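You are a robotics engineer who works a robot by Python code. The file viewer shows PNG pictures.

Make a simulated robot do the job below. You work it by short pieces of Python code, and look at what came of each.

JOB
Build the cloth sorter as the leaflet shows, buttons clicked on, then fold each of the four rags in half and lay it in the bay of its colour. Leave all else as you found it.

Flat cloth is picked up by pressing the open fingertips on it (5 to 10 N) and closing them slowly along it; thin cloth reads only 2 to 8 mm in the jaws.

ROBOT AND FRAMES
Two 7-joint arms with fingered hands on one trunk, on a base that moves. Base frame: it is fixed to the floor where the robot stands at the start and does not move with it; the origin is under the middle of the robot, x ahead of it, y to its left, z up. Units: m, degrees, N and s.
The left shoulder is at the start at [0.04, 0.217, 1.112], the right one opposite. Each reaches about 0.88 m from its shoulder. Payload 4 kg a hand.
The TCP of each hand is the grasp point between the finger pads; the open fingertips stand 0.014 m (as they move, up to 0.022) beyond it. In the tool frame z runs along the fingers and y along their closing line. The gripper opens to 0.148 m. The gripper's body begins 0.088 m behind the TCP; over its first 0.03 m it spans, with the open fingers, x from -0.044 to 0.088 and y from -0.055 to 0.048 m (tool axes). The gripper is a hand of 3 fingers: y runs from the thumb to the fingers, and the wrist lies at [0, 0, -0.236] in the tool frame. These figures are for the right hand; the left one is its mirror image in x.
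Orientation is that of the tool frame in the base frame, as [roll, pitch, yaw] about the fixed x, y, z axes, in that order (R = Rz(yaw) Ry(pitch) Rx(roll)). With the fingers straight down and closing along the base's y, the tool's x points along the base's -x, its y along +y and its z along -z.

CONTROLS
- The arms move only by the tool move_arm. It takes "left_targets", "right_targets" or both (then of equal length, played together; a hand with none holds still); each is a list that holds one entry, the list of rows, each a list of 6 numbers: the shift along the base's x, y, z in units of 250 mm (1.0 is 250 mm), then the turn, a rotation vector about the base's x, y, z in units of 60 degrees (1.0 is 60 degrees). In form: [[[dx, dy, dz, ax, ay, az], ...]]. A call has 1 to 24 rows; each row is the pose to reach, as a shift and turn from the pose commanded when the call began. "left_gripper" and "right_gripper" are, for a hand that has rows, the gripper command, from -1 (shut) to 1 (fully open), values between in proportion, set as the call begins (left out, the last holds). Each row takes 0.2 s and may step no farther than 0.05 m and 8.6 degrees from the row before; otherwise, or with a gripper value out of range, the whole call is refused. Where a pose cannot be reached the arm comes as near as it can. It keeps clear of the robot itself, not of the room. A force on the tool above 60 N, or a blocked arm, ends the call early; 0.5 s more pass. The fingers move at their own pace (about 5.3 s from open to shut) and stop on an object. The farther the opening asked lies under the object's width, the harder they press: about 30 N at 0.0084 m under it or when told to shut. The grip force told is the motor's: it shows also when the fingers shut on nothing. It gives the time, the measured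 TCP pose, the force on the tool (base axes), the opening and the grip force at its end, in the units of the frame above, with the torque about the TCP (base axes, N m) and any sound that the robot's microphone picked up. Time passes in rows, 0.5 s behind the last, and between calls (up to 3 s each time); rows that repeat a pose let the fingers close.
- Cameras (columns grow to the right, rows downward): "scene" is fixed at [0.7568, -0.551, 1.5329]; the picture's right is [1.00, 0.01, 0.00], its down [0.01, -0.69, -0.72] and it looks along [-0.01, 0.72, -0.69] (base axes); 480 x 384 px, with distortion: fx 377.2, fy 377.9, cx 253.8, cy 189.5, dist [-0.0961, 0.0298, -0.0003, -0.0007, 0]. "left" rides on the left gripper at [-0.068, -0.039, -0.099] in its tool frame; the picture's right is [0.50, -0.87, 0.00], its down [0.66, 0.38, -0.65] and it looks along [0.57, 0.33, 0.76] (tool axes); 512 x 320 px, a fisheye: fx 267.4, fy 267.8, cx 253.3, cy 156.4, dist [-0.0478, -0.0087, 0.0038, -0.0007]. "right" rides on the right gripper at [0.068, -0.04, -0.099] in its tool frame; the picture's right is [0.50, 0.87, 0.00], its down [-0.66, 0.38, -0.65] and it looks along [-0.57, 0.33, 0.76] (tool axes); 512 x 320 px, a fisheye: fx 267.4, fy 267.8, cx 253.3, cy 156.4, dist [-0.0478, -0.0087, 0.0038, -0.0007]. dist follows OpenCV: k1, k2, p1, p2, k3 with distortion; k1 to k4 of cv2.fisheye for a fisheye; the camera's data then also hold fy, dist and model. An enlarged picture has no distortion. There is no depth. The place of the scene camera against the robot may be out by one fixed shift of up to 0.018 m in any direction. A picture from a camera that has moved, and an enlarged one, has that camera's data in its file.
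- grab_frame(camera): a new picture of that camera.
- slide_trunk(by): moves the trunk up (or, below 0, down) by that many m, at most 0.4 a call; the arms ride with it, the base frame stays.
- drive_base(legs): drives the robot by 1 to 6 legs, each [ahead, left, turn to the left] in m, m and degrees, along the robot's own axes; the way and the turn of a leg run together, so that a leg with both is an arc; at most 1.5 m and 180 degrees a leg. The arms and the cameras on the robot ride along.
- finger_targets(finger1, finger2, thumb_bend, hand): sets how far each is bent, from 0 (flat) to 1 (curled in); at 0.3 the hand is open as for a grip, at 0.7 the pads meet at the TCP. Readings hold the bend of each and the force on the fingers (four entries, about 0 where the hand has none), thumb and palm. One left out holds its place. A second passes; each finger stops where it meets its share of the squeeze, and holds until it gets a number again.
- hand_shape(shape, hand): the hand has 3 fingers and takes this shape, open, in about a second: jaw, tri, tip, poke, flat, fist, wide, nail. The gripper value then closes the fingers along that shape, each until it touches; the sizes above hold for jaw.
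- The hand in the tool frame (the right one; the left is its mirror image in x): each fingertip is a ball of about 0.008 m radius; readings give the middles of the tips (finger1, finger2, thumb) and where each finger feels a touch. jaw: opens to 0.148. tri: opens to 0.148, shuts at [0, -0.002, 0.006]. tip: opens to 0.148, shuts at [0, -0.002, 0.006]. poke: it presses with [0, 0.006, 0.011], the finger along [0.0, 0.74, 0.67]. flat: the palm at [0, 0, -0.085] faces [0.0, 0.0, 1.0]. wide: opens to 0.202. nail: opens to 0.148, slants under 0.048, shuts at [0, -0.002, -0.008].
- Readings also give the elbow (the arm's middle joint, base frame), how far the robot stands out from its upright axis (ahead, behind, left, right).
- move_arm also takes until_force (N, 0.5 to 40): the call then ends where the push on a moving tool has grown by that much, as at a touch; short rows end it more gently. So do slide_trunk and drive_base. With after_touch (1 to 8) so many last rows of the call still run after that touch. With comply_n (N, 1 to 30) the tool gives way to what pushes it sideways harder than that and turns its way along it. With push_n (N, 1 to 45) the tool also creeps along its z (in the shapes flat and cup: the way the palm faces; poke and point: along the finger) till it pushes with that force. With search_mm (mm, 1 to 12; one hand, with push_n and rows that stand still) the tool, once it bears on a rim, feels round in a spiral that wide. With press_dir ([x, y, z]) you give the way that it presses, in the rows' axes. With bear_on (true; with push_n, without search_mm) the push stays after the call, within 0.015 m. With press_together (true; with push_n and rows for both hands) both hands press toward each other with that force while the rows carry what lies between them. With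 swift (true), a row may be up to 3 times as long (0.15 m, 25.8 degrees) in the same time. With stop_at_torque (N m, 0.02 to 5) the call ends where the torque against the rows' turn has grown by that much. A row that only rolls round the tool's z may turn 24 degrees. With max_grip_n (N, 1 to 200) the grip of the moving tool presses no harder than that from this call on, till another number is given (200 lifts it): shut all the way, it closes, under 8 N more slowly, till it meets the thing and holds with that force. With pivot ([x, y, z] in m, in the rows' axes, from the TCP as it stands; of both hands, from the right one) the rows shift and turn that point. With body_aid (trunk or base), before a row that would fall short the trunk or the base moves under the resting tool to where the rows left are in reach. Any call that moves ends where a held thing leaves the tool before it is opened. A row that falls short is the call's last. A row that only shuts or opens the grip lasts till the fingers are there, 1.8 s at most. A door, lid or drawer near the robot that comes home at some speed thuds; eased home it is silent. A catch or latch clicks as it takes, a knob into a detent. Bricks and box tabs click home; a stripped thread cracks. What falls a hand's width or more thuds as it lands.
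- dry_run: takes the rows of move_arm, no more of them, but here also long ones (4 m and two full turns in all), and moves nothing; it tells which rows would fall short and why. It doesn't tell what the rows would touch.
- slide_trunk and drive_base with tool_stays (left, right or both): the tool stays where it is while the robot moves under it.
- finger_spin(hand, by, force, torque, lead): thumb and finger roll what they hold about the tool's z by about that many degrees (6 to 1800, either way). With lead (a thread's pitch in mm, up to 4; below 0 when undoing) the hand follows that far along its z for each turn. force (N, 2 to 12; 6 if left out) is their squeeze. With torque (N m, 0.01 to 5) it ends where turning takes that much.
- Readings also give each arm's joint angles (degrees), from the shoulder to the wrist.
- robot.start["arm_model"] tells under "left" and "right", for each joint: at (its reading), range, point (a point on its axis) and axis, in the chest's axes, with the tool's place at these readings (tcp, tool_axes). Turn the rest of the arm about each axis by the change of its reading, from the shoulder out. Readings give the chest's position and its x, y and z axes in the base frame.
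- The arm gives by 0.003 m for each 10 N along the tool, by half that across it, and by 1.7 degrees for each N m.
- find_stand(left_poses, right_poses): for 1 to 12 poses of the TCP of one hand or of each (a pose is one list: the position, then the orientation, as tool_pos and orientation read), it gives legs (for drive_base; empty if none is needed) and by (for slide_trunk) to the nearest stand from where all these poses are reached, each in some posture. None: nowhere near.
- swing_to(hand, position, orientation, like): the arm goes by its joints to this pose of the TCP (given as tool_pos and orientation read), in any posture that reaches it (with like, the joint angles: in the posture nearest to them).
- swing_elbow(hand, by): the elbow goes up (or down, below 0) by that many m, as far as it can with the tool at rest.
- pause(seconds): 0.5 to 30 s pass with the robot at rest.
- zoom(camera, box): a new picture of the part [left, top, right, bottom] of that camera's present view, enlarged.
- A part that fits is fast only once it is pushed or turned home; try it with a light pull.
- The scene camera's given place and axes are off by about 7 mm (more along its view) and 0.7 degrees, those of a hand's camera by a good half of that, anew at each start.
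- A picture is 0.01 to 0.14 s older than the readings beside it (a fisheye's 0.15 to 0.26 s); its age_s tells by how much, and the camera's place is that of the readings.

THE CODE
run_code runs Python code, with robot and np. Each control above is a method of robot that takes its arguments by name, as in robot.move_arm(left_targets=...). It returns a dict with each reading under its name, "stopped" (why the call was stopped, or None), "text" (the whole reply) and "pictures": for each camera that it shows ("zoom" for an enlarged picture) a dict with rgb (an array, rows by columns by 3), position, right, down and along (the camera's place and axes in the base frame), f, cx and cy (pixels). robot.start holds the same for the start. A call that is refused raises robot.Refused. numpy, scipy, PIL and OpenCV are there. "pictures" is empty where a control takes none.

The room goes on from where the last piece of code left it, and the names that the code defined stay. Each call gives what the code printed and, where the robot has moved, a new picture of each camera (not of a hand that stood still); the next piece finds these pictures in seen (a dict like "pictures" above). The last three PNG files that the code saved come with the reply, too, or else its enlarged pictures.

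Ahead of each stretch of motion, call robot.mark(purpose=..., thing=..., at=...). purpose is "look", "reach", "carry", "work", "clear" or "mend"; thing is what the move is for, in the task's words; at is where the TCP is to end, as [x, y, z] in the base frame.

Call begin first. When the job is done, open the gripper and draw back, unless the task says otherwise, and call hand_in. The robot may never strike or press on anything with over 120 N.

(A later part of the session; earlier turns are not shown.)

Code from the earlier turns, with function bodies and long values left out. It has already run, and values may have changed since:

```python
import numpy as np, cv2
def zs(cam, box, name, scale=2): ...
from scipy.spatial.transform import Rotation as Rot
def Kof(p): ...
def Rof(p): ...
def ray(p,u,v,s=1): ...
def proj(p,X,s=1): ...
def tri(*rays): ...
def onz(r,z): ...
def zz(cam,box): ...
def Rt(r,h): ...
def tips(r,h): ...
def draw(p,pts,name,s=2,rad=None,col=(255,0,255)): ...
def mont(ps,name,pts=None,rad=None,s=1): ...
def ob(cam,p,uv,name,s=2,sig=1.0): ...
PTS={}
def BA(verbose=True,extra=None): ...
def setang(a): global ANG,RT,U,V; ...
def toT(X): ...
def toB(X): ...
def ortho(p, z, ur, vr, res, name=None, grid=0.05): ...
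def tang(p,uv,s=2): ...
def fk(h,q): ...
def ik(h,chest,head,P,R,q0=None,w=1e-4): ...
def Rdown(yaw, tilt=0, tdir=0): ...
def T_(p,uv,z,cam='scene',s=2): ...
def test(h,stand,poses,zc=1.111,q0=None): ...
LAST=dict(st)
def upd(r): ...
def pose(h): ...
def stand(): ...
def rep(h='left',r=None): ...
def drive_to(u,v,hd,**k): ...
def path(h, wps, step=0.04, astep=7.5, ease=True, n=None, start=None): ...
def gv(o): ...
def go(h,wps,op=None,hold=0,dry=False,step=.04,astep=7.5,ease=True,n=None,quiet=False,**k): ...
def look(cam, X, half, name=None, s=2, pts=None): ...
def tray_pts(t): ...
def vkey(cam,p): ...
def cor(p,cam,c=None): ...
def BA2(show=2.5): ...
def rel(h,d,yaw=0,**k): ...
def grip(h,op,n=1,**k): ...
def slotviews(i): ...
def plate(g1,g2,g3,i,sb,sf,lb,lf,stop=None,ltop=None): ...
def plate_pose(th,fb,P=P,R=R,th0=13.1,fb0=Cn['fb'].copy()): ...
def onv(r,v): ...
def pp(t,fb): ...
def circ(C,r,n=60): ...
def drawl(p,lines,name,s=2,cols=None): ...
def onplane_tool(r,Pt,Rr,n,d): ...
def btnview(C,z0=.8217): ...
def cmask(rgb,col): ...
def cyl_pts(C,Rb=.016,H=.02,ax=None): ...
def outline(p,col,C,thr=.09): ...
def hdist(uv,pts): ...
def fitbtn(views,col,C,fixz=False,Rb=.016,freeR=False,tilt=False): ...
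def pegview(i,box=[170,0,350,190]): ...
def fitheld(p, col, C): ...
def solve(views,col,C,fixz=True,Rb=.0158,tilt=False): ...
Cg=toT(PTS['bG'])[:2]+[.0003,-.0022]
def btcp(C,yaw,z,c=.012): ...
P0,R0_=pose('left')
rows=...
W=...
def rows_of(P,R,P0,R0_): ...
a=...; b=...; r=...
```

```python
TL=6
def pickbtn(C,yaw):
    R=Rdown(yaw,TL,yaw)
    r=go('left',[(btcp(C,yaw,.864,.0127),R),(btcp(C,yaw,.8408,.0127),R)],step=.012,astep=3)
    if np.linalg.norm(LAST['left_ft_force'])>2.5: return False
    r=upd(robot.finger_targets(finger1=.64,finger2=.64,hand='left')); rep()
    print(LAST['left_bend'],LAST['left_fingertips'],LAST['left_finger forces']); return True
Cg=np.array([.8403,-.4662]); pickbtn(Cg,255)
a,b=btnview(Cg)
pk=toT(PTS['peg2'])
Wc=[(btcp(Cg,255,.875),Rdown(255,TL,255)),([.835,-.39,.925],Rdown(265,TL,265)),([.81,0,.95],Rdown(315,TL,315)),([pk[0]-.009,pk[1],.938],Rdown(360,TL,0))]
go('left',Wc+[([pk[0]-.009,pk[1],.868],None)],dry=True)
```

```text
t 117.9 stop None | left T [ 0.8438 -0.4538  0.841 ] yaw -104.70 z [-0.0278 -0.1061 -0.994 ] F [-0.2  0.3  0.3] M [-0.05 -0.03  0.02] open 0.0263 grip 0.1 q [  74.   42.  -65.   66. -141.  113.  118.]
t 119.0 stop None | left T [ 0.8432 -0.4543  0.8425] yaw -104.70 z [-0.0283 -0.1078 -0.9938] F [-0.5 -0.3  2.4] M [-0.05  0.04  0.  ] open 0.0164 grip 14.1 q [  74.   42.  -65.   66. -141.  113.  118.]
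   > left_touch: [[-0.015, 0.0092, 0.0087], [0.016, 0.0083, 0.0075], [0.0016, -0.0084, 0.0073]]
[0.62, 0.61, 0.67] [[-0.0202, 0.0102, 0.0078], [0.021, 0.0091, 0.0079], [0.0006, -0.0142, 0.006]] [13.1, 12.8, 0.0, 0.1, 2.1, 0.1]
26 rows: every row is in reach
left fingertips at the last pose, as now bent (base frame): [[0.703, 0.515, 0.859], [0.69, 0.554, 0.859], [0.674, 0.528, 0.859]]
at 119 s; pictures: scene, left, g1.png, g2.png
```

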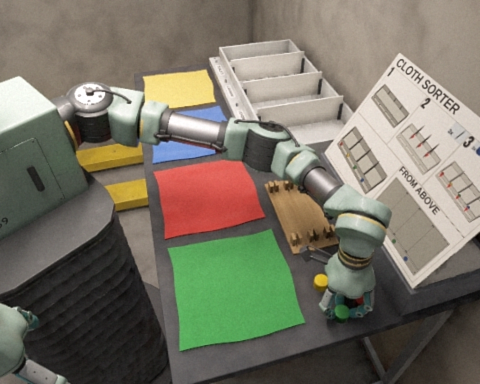

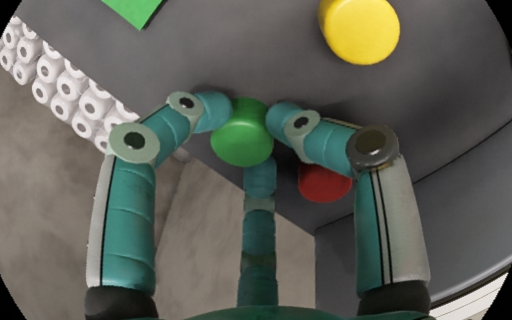

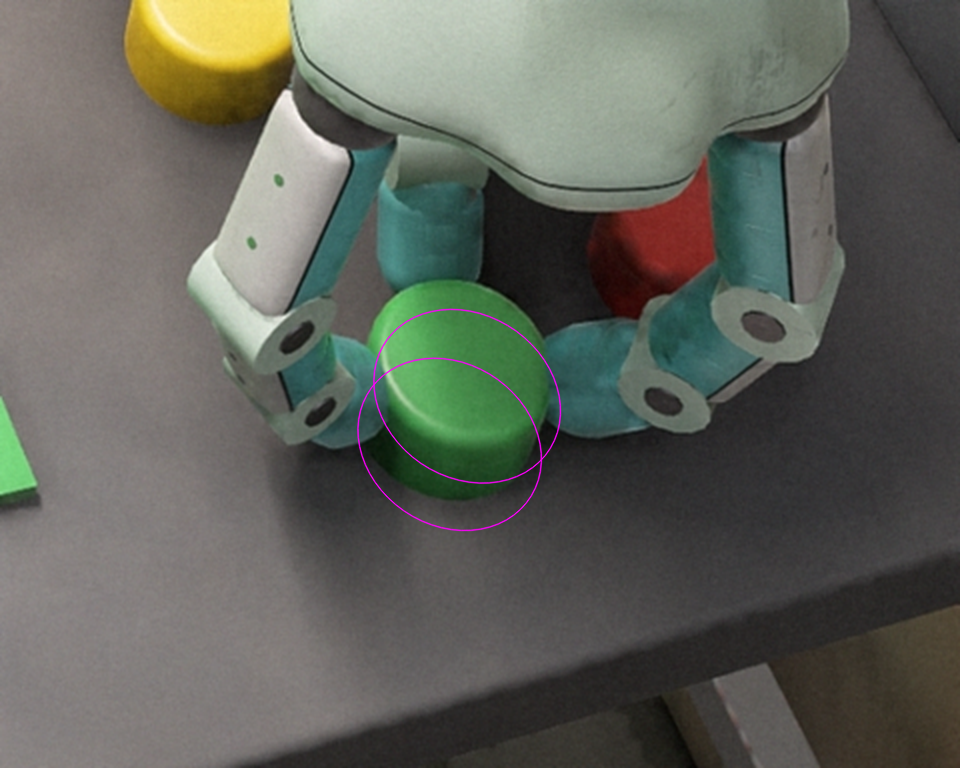

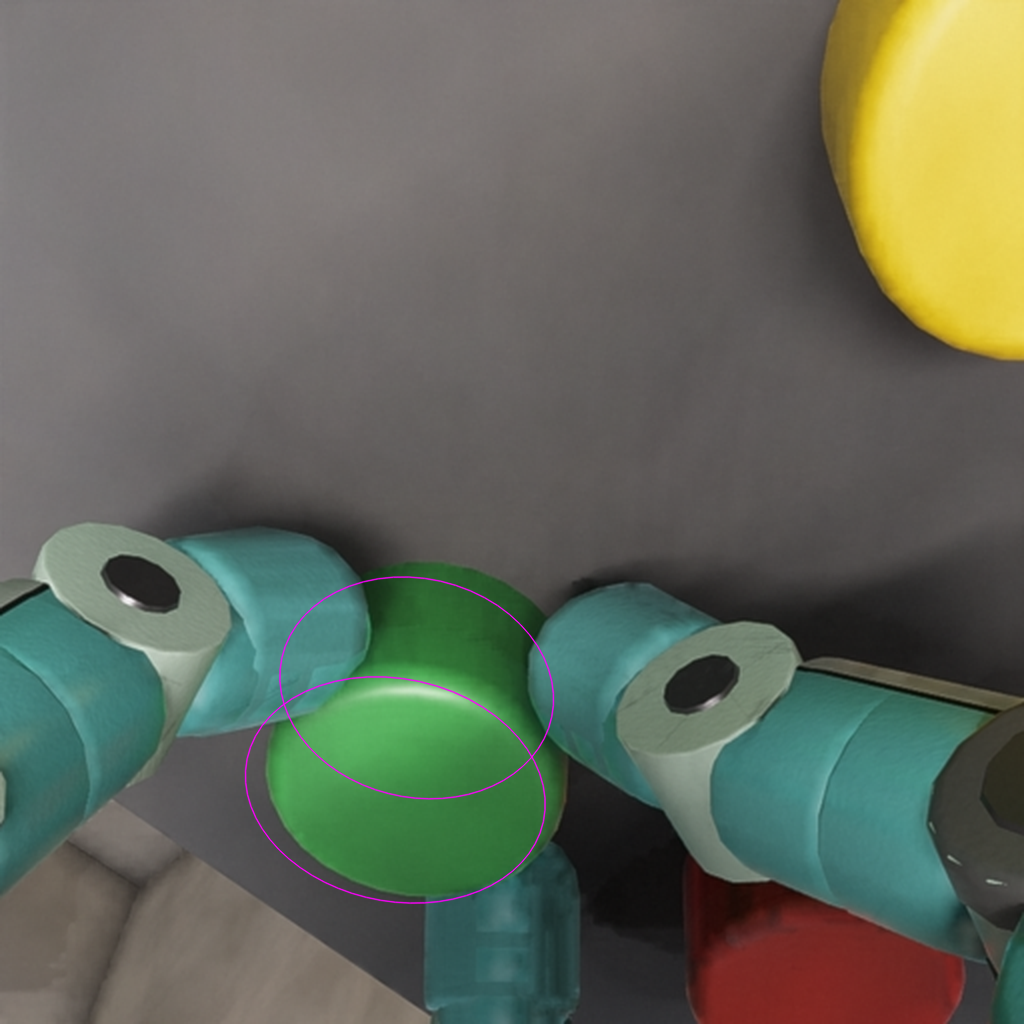

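```python
robot.mark(purpose='carry',thing='green button',at=toB([pk[0]-.009,pk[1],.871]).tolist())
r=go('left',Wc,step=.045,hold=2)
print(LAST['left_bend'],LAST['left_fingertips'],LAST['left_finger forces'])
a,b=pegview(2)
def held(col):
    P,R=pose('left'); C0=toT(P+R@[0,.009,.007])-[0,0,.0148]; print('expected',C0)
    A=cor(a,'scene'); Bv=cor(b,'left')
    print('hand',solve([Bv],col,C0)); print('scene',solve([A],col,C0)); print('both',solve([A,Bv],col,C0,False,tilt=True))
held('G')
```

```text
t 123.8 stop None | left T [0.8103 0.312  0.9367] yaw -0.23 z [ 0.0993  0.0049 -0.995 ] F [ 0.2 -0.9 -0.6] M [ 0.13 -0.01  0.02] open 0.0164 grip 14.0 q [  77.  143.  -84.   91. -111.   99.  158.]
   > left_touch: [[-0.0147, 0.0095, 0.0086], [0.0163, 0.0086, 0.0079], [0.0014, -0.0072, 0.0086]]
[0.61, 0.61, 0.67] [[-0.0202, 0.0102, 0.0078], [0.021, 0.0098, 0.0077], [0.0006, -0.0142, 0.006]] [12.8, 13.1, 0.1, 0.0, 2.1, 0.1]
expected [0.82   0.312  0.9158]
hand (array([0.8182, 0.3118, 0.9158, 0.    , 0.    ]), np.float64(0.610067625834759))
scene (array([0.8176, 0.3115, 0.9158, 0.    , 0.    ]), np.float64(0.42758861973763373))
both (array([0.8183, 0.3127, 0.9149, 0.0119, 0.0564]), np.float64(0.41198321725380715))
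at 124 s; pictures: scene, left, g1.png, g2.png
```

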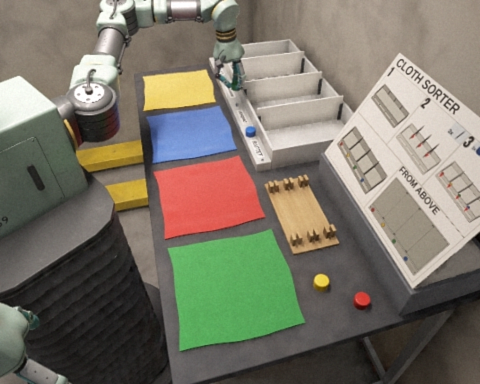

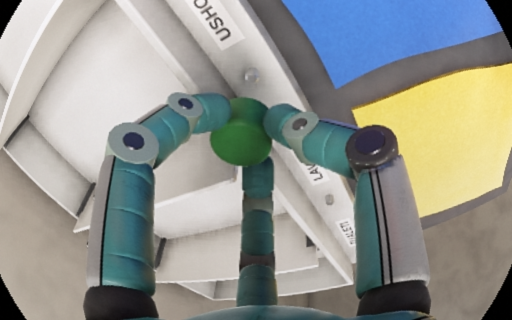

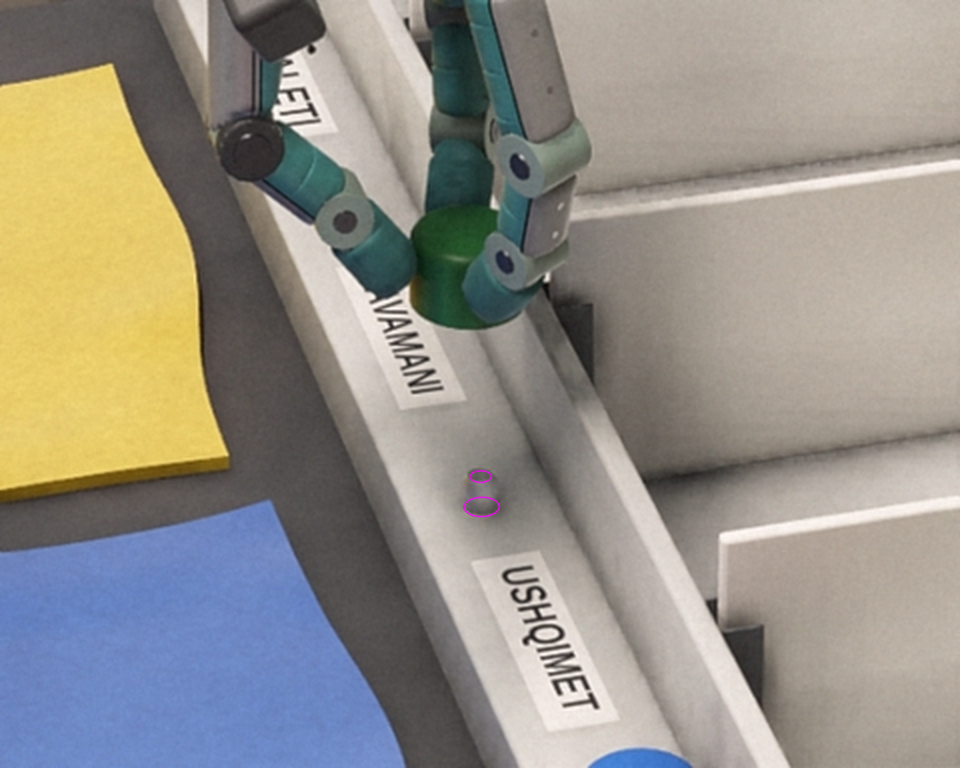

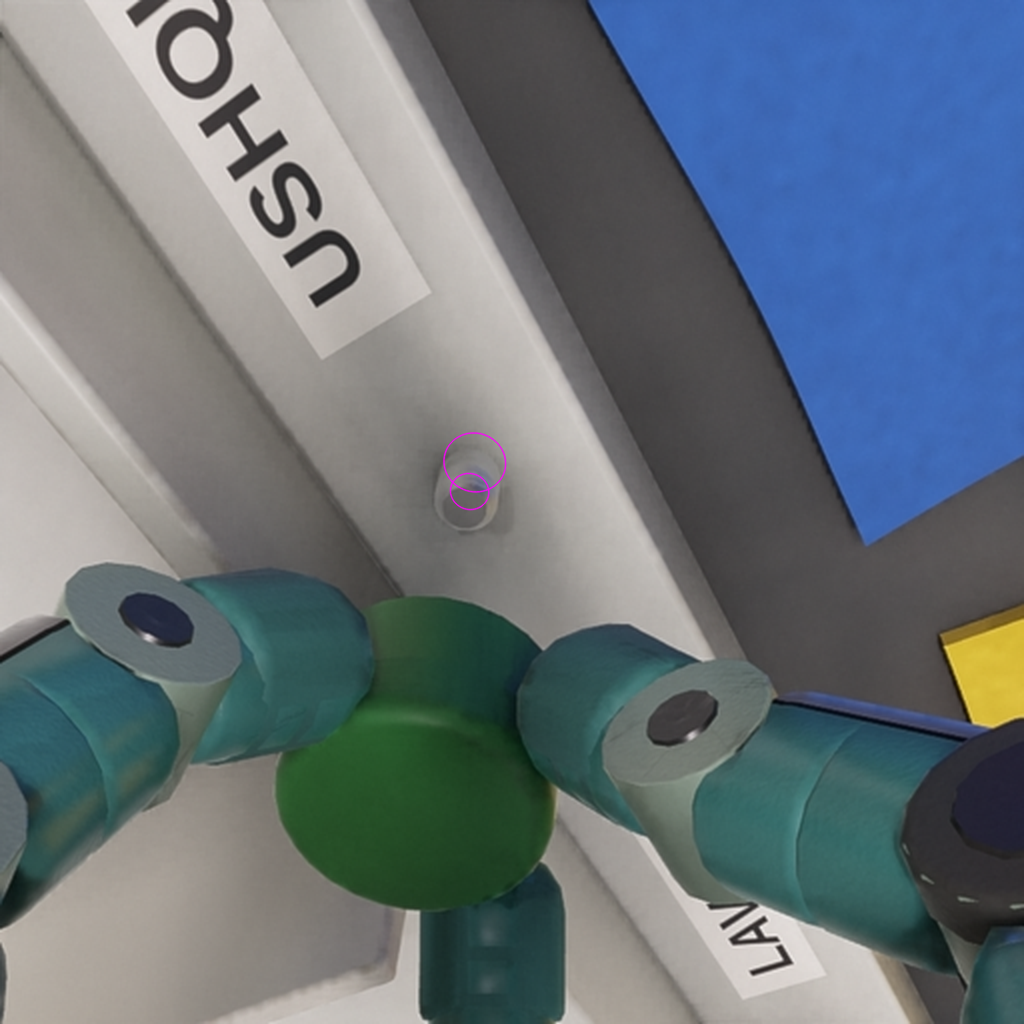

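```python
Bv=cor(b,'left'); pg=(toT(onz(ray(Bv,464,510,2),.8605))+toT(onz(ray(Bv,470,472,2),.8497)))/2; print(toT(onz(ray(Bv,464,510,2),.8605)),toT(onz(ray(Bv,470,472,2),.8497)))
def seat(d,thing):
    P,R=pose('left'); P=toT(P); T0=P+[d[0],d[1],0]; Rq=Rdown(0,TL,0)
    r=go('left',[([T0[0],T0[1],.905],Rq),([T0[0],T0[1],.887],Rq)],step=.015,quiet=True)
    robot.mark(purpose='work',thing=thing+' onto its peg',at=toB([T0[0],T0[1],.870]).tolist())
    r=go('left',[([T0[0],T0[1],.863],Rq)],n=10,ease=False,until_force=12)
    print(LAST['left_bend'],LAST['left_fingertips'],LAST['left_finger forces']); return r
d=pg[:2]-[.8183,.3122]; print(d)
r=seat(d,'green button')
a,b=pegview(2,[170,40,330,200])
```

```text
[0.8206 0.3137 0.8605] [0.82   0.3128 0.8497]
[0.002 0.001]
t 127.5 stop stopped in row 8 (left hand): the force on the tool changed by as much as was asked; the commanded pose now lies on the row's line, as far along as the tool got | left T [0.8136 0.3139 0.8763] yaw -0.18 z [ 0.1045 -0.0038 -0.9945] F [-0.4 -0.4 -0.3] M [ 0.01 -0.02  0.  ] open 0.0187 grip 9.1 q [  84.  142.  -92.   91. -114.   94.  160.]
   > left_touch: [[-0.0176, 0.0116, 0.0072], [0.0131, 0.0108, 0.0058], [-0.0017, -0.0053, 0.0039]]
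   > stopped in row 8 (left hand): the force on the tool changed by as much as was asked; the commanded pose now lies on the row's line, as far along as the tool got
[0.6, 0.62, 0.66] [[-0.0228, 0.0111, 0.0082], [0.0193, 0.0119, 0.0057], [0.0004, -0.0138, 0.0046]] [8.8, 8.8, 0.1, 0.1, 0.5, 0.0]
at 128 s; pictures: scene, left, g1.png, g2.png
```

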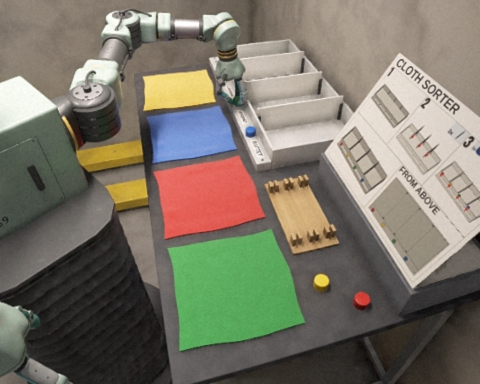

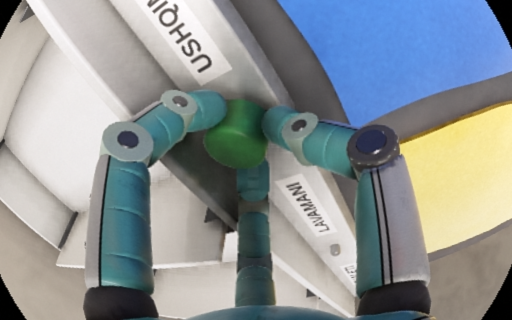

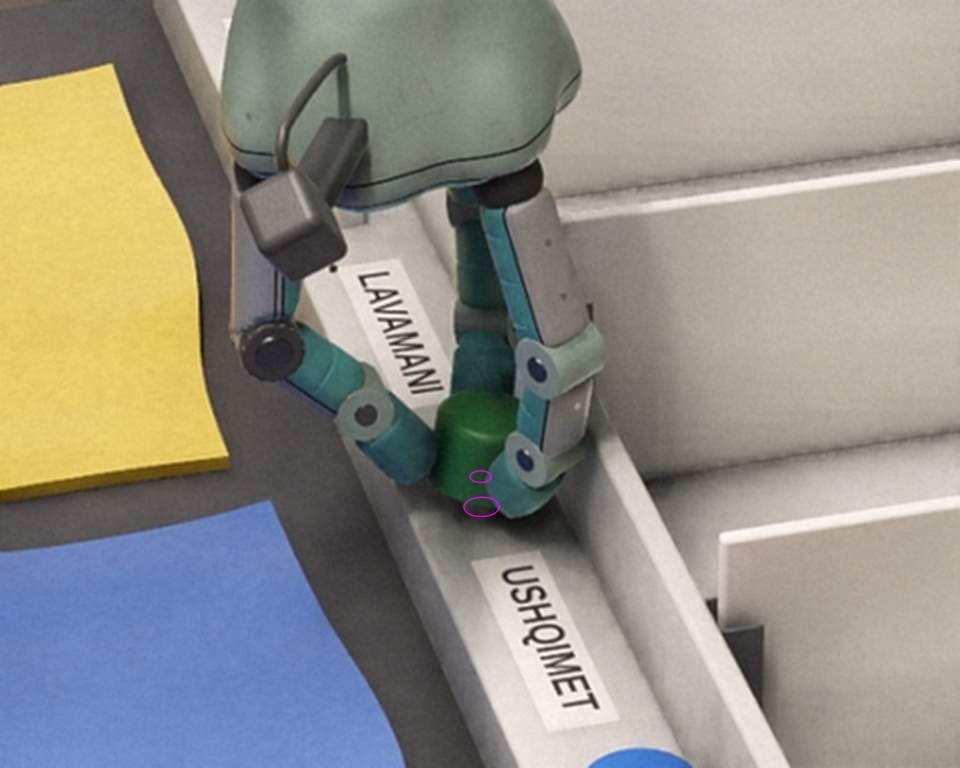

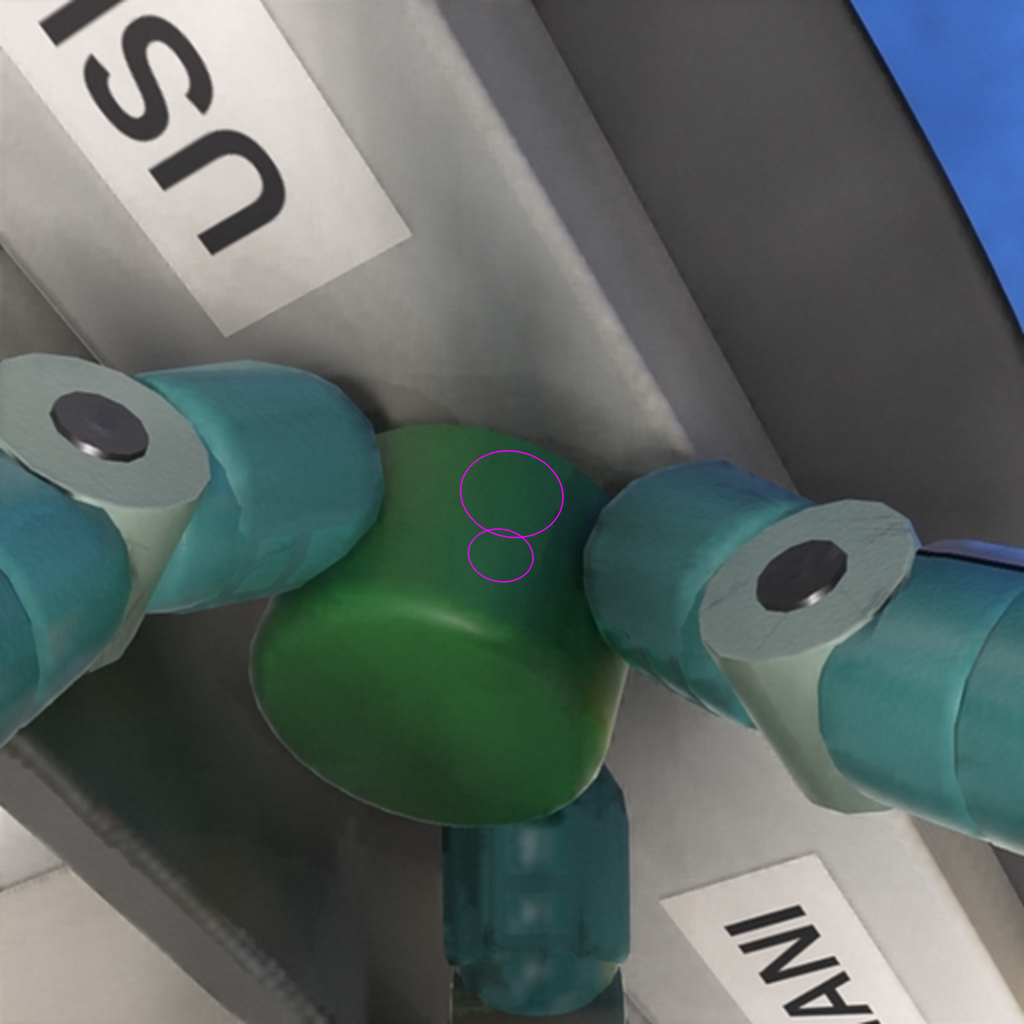

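```python
A=cor(a,'scene'); Bv=cor(b,'left')
x,e=solve([A,Bv],'G',[.8215,.3135,.857],False,tilt=True); print(x,np.degrees(x[3:]),e)
x,e=solve([A,Bv],'G',list(x[:3]),False,tilt=True); print(x,np.degrees(x[3:]),e)
def cyl_lines(x):
    L=cyl_pts(x[:3],.0158,.0202,x[3:5]); return [L[72:144],L[144:216]]
drawl(A,cyl_lines(x),'g1.png'); drawl(Bv,cyl_lines(x)+[circ(toB([pg[0],pg[1],.8605]),.0035)],'g2.png')
print('labels',toT(onz(ray(Bv,412,235,2),.8497)),toT(onz(ray(Bv,227,336,2),.8497)),toT(PTS['lab2c']),toT(PTS['lab2d']))
```

```text
[ 0.8213  0.3125  0.8578 -0.0243  0.1906] [-1.3942 10.9196] 0.5870178684505021
[ 0.8213  0.3125  0.8578 -0.0243  0.1906] [-1.394  10.9193] 0.5869395791492877
labels [0.8126 0.2851 0.8497] [0.833  0.2852 0.8497] [0.8093 0.2855 0.85  ] [0.8284 0.2839 0.8509]
at 128 s; pictures: g1.png, g2.png
```

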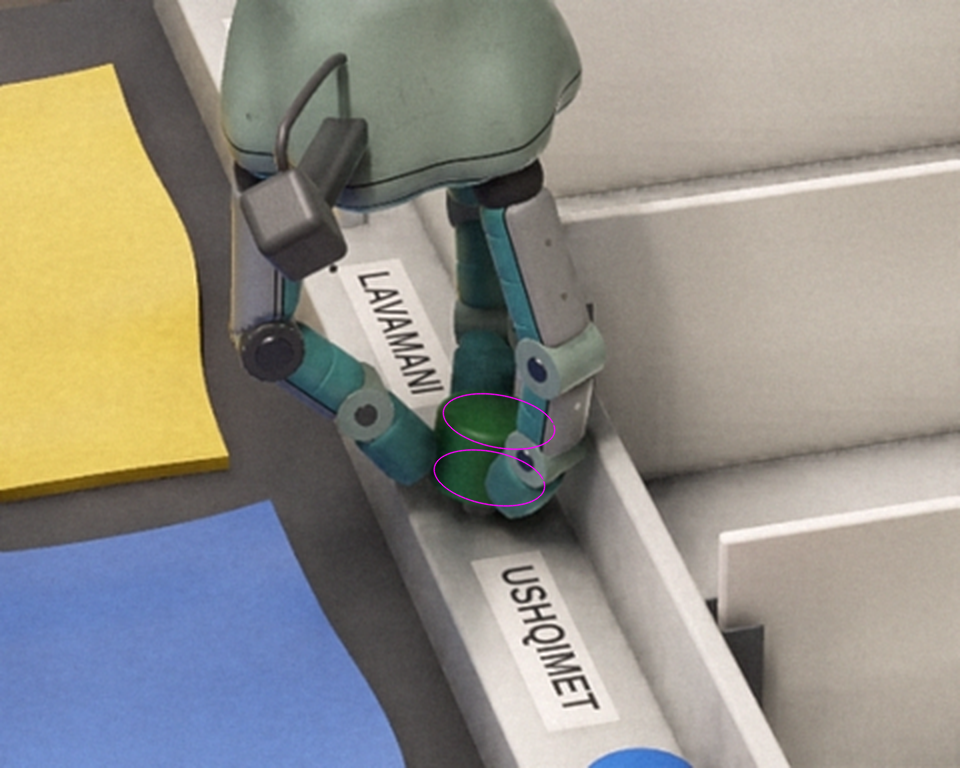

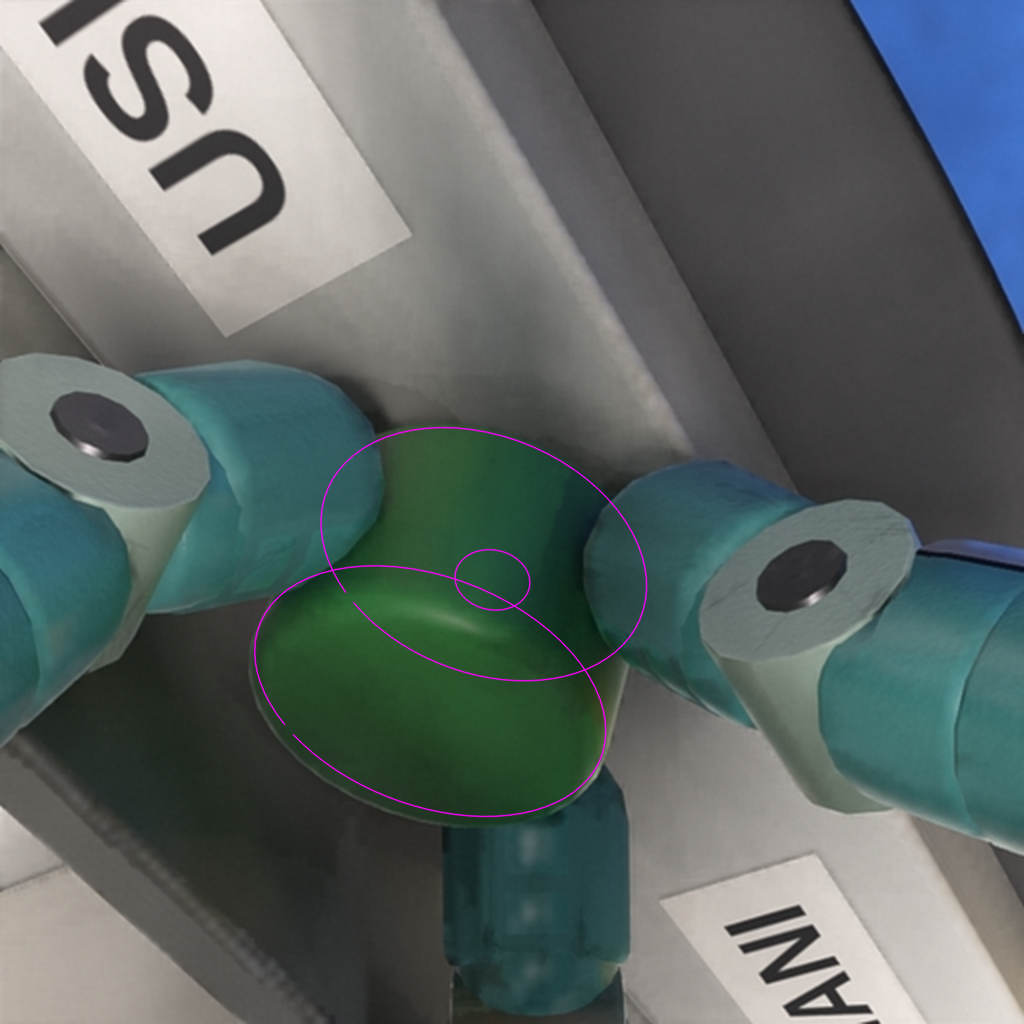

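```python
robot.mark(purpose='mend',thing='green button',at=toB([.8095,.3139,.871]).tolist())
rows=[list(toB([-.001*k,0,0])/.25)+[0,0,0] for k in (1,2,3,4,4.3,4.3,4.3)]
r=upd(robot.move_arm(left_targets=[rows],push_n=4,press_dir=[0,0,-1])); rep()
print(LAST['left_bend'],LAST['left_fingertips'],LAST['left_finger forces'])
a,b=pegview(2,[170,40,330,200])
A=cor(a,'scene'); Bv=cor(b,'left')
x,e=solve([A,Bv],'G',[.8205,.313,.854],False,tilt=True); print(x,np.degrees(x[3:]),e)
```

```text
t 129.3 stop None | left T [0.8088 0.3128 0.8715] yaw 0.22 z [ 0.108  -0.0031 -0.9941] F [ 2.6 -1.8  3.1] M [-0.02 -0.02  0.  ] open 0.0182 grip 7.0 q [  85.  142.  -93.   92. -115.   93.  161.]
   > left_touch: [[-0.0159, 0.0108, 0.0069], [0.0156, 0.0125, 0.0085], -]
[0.61, 0.61, 0.68] [[-0.0216, 0.0107, 0.0076], [0.0202, 0.0133, 0.0083], [0.0002, -0.0138, 0.0068]] [7.3, 5.6, 0.1, 0.0, 0.1, 0.0]
[ 0.8197  0.3112  0.8528 -0.102  -0.0365] [-5.8425 -2.0911] 0.5972161714236961
at 129 s; pictures: scene, left, g1.png, g2.png
```

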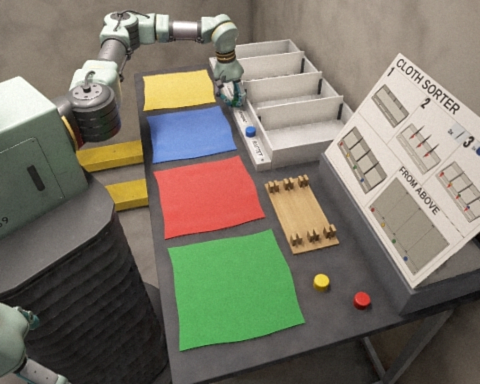

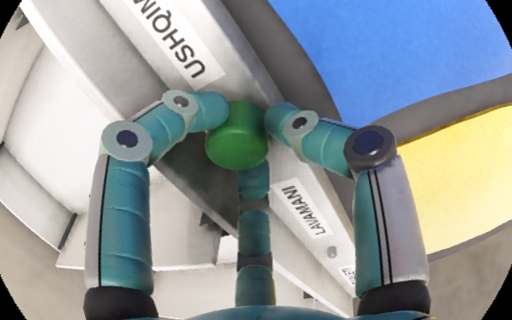

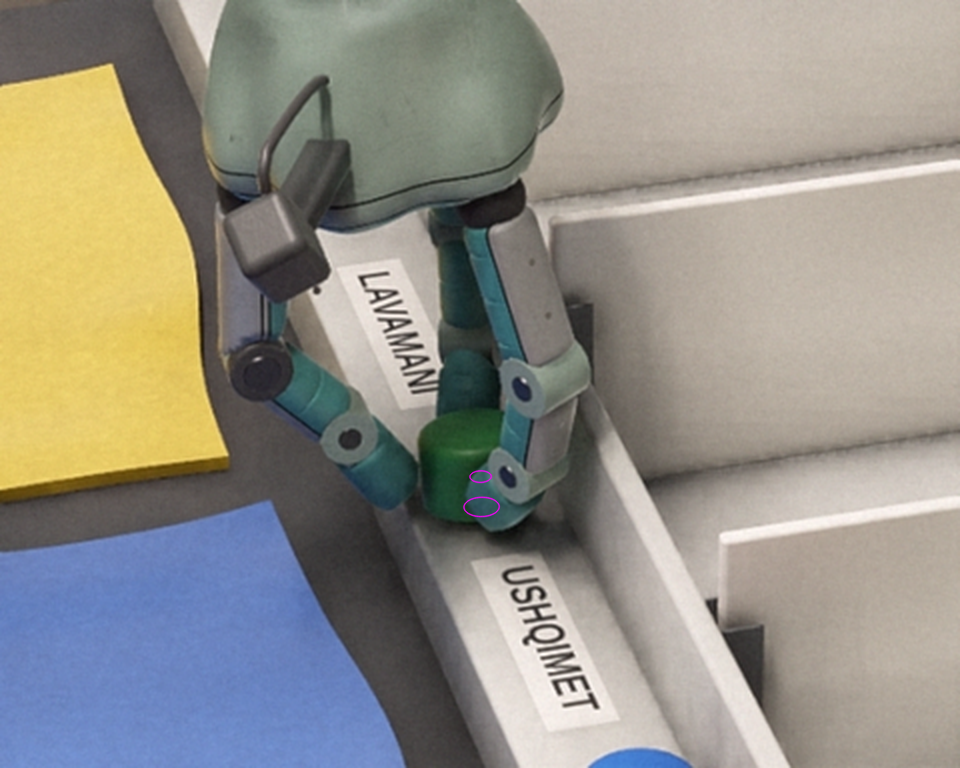

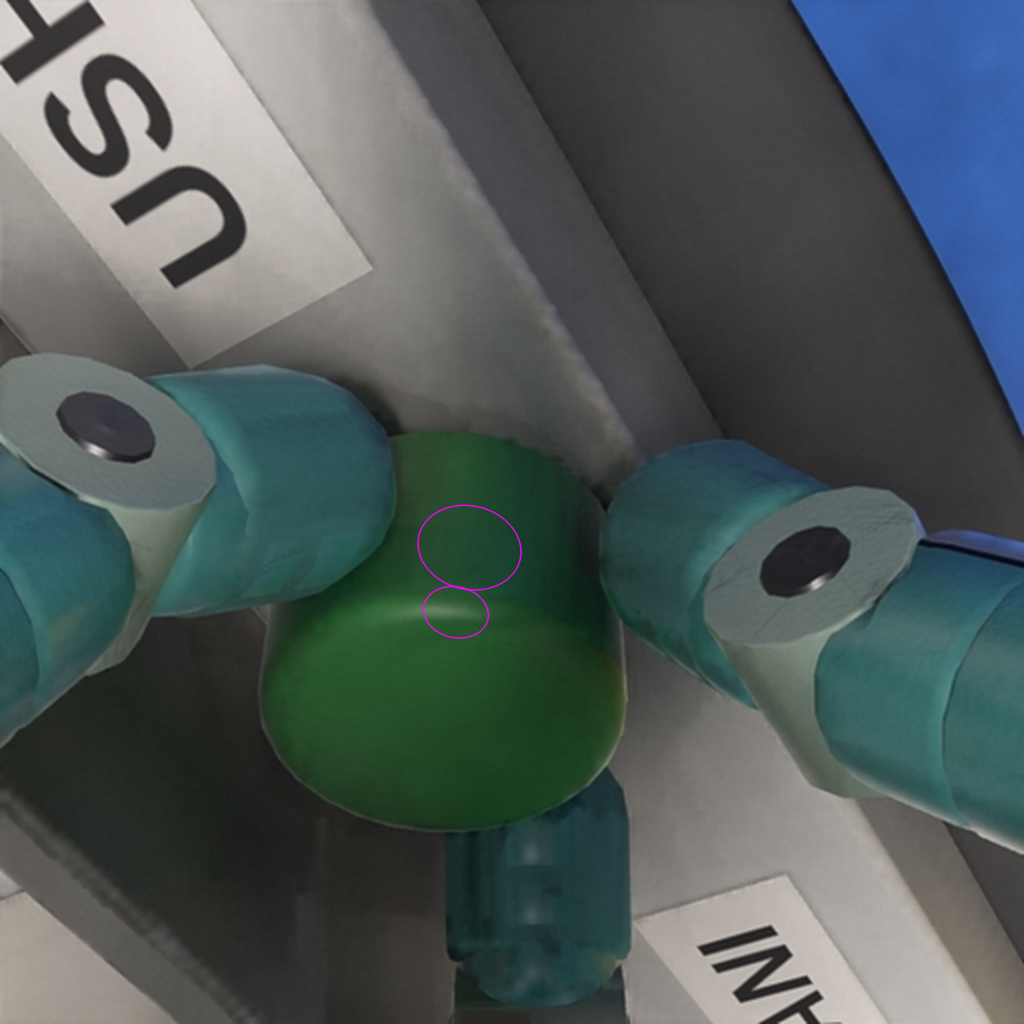

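```python
robot.mark(purpose='work',thing='green button onto its peg',at=toB([.8098,.3113,.868]).tolist())
rows=[list(toB([.001,-.0015,0])/.25)+[0,0,0]]*6
r=upd(robot.move_arm(left_targets=[rows],push_n=12,press_dir=[0,0,-1])); rep()
print(LAST['left_bend'],LAST['left_fingertips'],LAST['left_finger forces'],LAST.get('left_mean force'))
a,b=pegview(2,[170,40,330,200])
A=cor(a,'scene'); Bv=cor(b,'left')
x,e=solve([A,Bv],'G',[.8205,.313,.851],False,tilt=True); print(x,np.degrees(x[3:]),e)
```

```text
t 131.0 stop None | left T [0.8092 0.312  0.8659] yaw 0.22 z [ 0.1097 -0.0031 -0.994 ] F [ 2.  -2.   5.1] M [-0.03 -0.09 -0.01] open 0.0182 grip 6.6 q [  86.  142.  -94.   92. -115.   92.  162.]
   > left_touch: [[-0.0169, 0.011, 0.0058], [0.0158, 0.0107, 0.0078], -]
[0.61, 0.61, 0.68] [[-0.0216, 0.0107, 0.0076], [0.0193, 0.013, 0.0081], [0.0002, -0.0138, 0.0068]] [7.1, 6.1, 0.1, 0.0, 0.0, 0.0] [2.58, -1.02, 6.05]
[0.8193 0.3117 0.851  0.0207 0.0037] [1.1882 0.2117] 0.6528879756932611
at 131 s; pictures: scene, left, g1.png, g2.png
```

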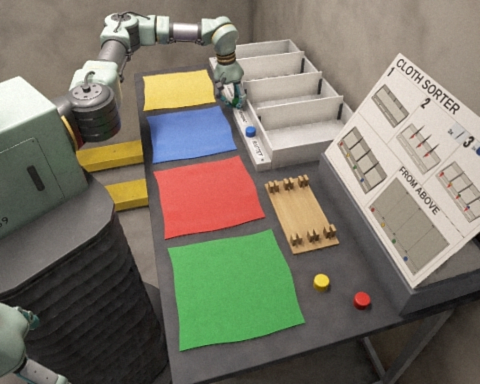

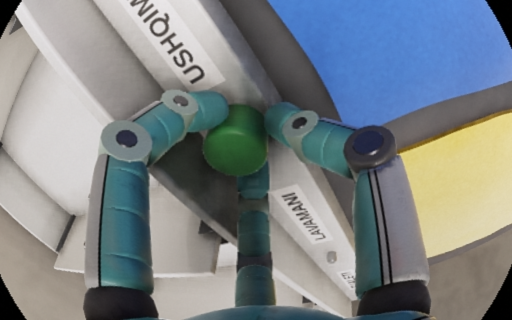

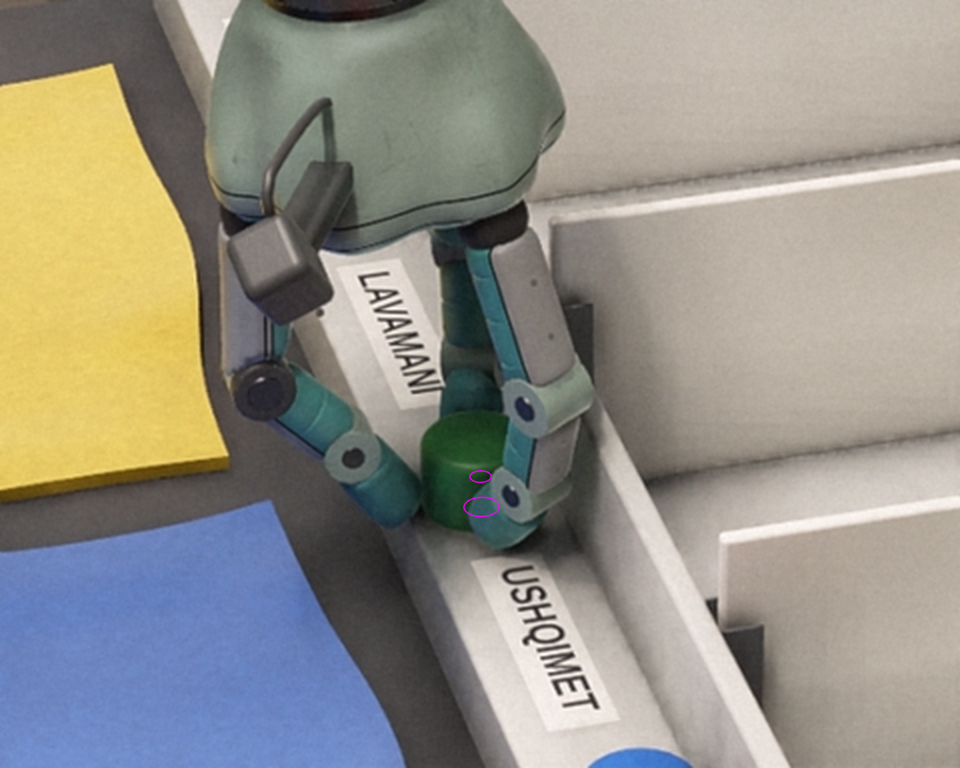

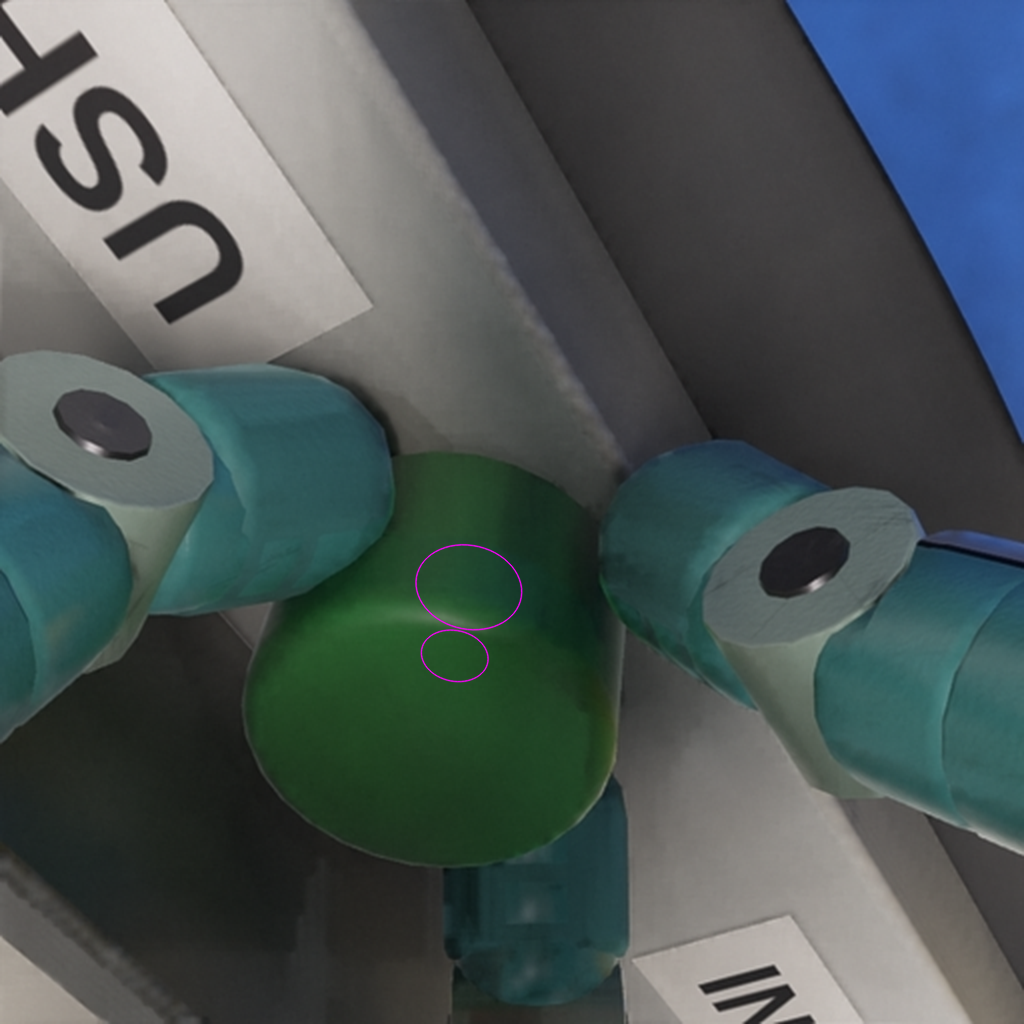

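```python
def rowsT(h,pts,R=None):
    P0,R0_=pose(h); rv=[0,0,0] if R is None else list(np.degrees(Rot.from_matrix(R@R0_.T).as_rotvec())/60)
    return [list((toB(np.array(x))-P0)/.25)+rv for x in pts]
def toppress(C,thing):
    P=toT(pose('left')[0])
    robot.mark(purpose='work',thing=thing+' onto its peg',at=toB([C[0],C[1],.884]).tolist())
    r=upd(robot.move_arm(left_targets=[rowsT('left',[P+[-.001,0,0],P+[-.003,0,.002],P+[-.004,0,.005],[P[0]-.004,P[1],.88],[P[0]-.003,P[1],.894]])],left_gripper=gv(.044))); rep()
    r=go('left',[([C[0]+.0005,C[1],.895],Rdown(0,TL,0))],n=7,op=0,max_grip_n=10); print(LAST['left_fingertips'])
    return r
Cp=np.array([.8195,.3117])
r=toppress(Cp,'green button')
a,b=pegview(2,[170,20,330,200])
```

```text
t 132.6 stop None | left T [0.8057 0.3119 0.8916] yaw 0.42 z [ 0.1046 -0.0027 -0.9945] F [ 0.1 -0.3 -0.8] M [ 0.05 -0.01  0.01] open 0.0448 grip 0.1 q [  82.  143.  -90.   93. -113.   94.  161.]
t 134.6 stop None | left T [0.8204 0.3119 0.895 ] yaw -0.13 z [ 0.1045  0.005  -0.9945] F [-0.4  0.1 -0.6] M [-0.03 -0.07 -0.01] open 0.0 grip 2.5 q [  82.  141.  -90.   90. -113.   94.  160.]
[[-0.0069, 0.0052, 0.0076], [0.0085, 0.0051, 0.0082], [-0.0005, -0.007, 0.0069]]
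at 135 s; pictures: scene, left, g1.png, g2.png
```

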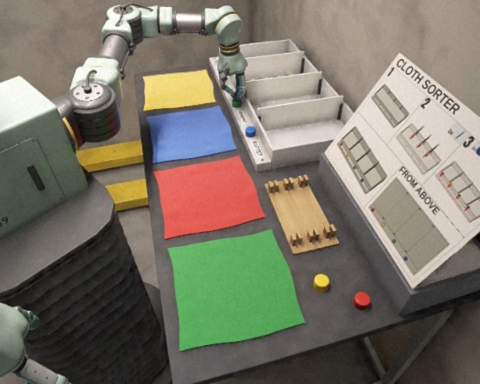

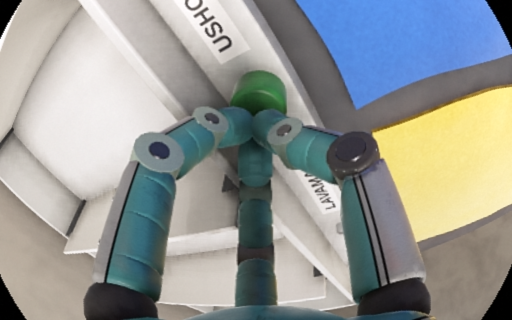

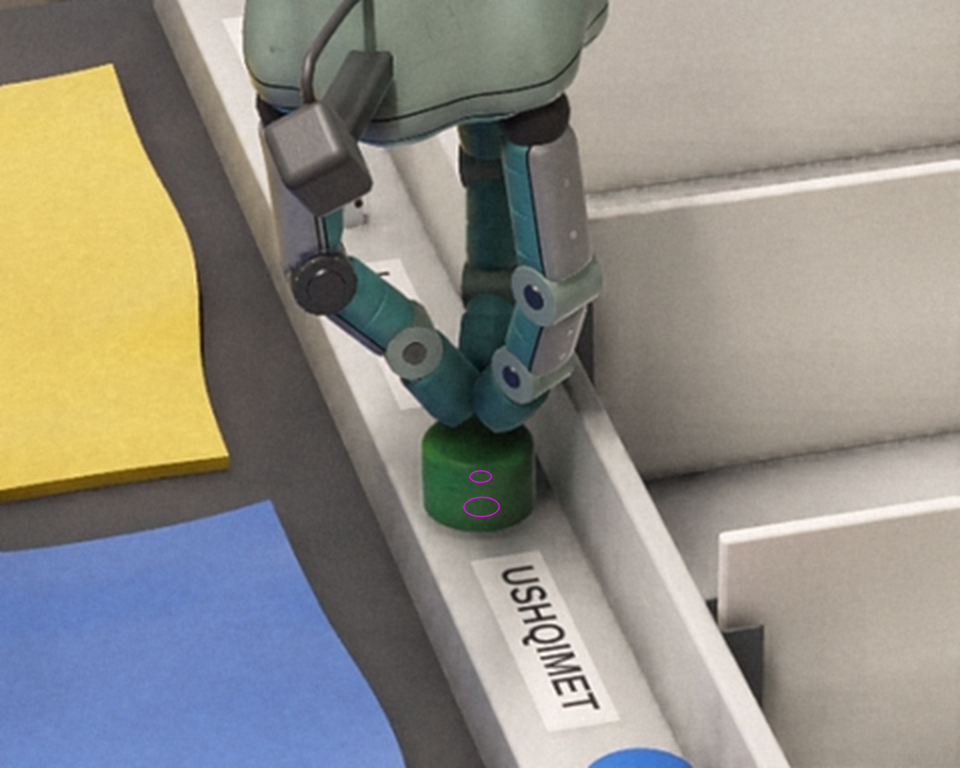

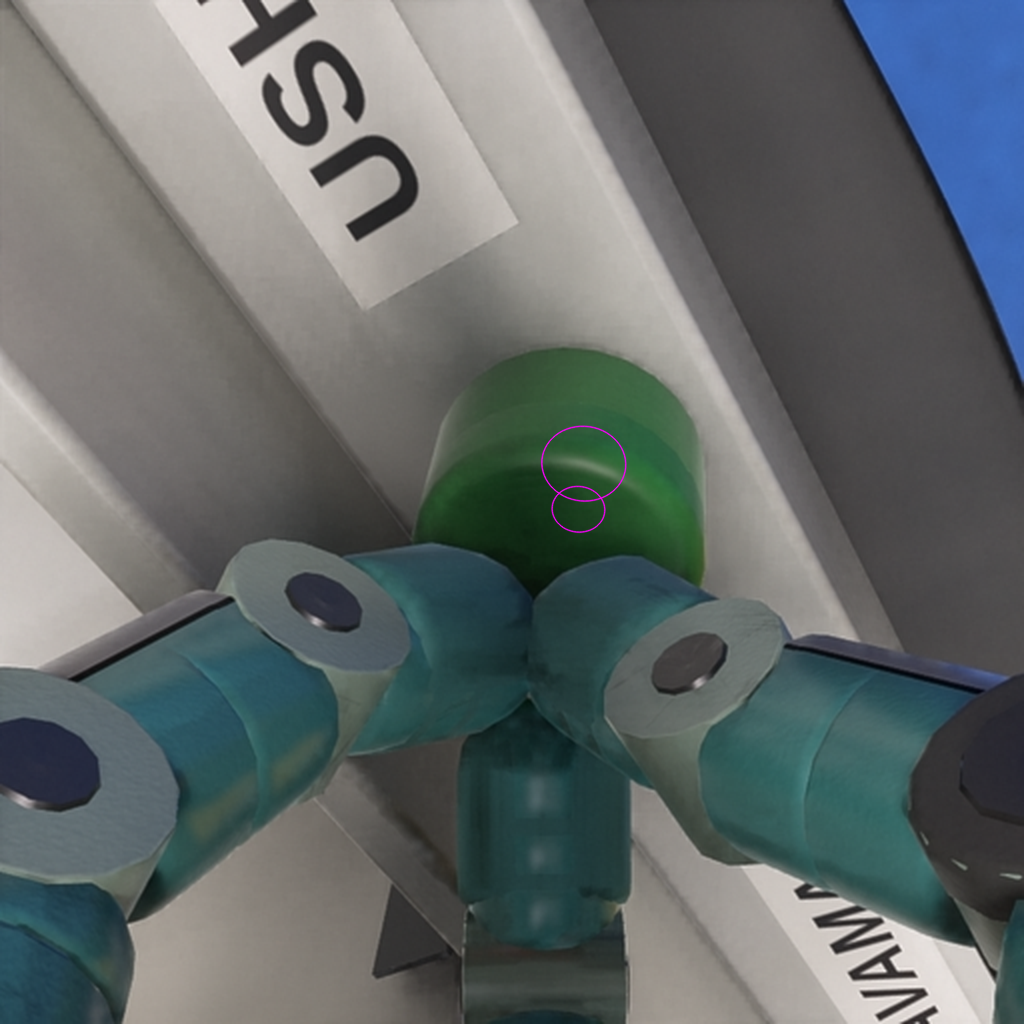

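```python
r=go('left',[([.819,.3117,.873],Rdown(0,2,0))],n=8,ease=False,until_force=20)
print(LAST['left_fingertips'],LAST['left_finger forces'])
a,b=pegview(2,[170,20,330,200])
```

```text
t 136.7 stop stopped in row 8 (left hand): the force on the tool changed by as much as was asked; the commanded pose now lies on the row's line, as far along as the tool got | left T [0.8203 0.311  0.8869] yaw -0.19 z [ 0.0541 -0.0037 -0.9985] F [ 0.3 -1.9  5.7] M [-0.06 -0.06  0.01] open 0.0 grip 10.1 q [  80.  139.  -91.   87. -112.   96.  158.]
   > heard: snap
   > stopped in row 8 (left hand): the force on the tool changed by as much as was asked; the commanded pose now lies on the row's line, as far along as the tool got
[[-0.0046, 0.0053, 0.0071], [0.0073, 0.0041, 0.0064], [0.0, -0.0045, 0.0058]] [0.0, 0.0, 0.0, 0.0, 0.1, 0.0]
at 137 s; pictures: scene, left, g1.png, g2.png
```

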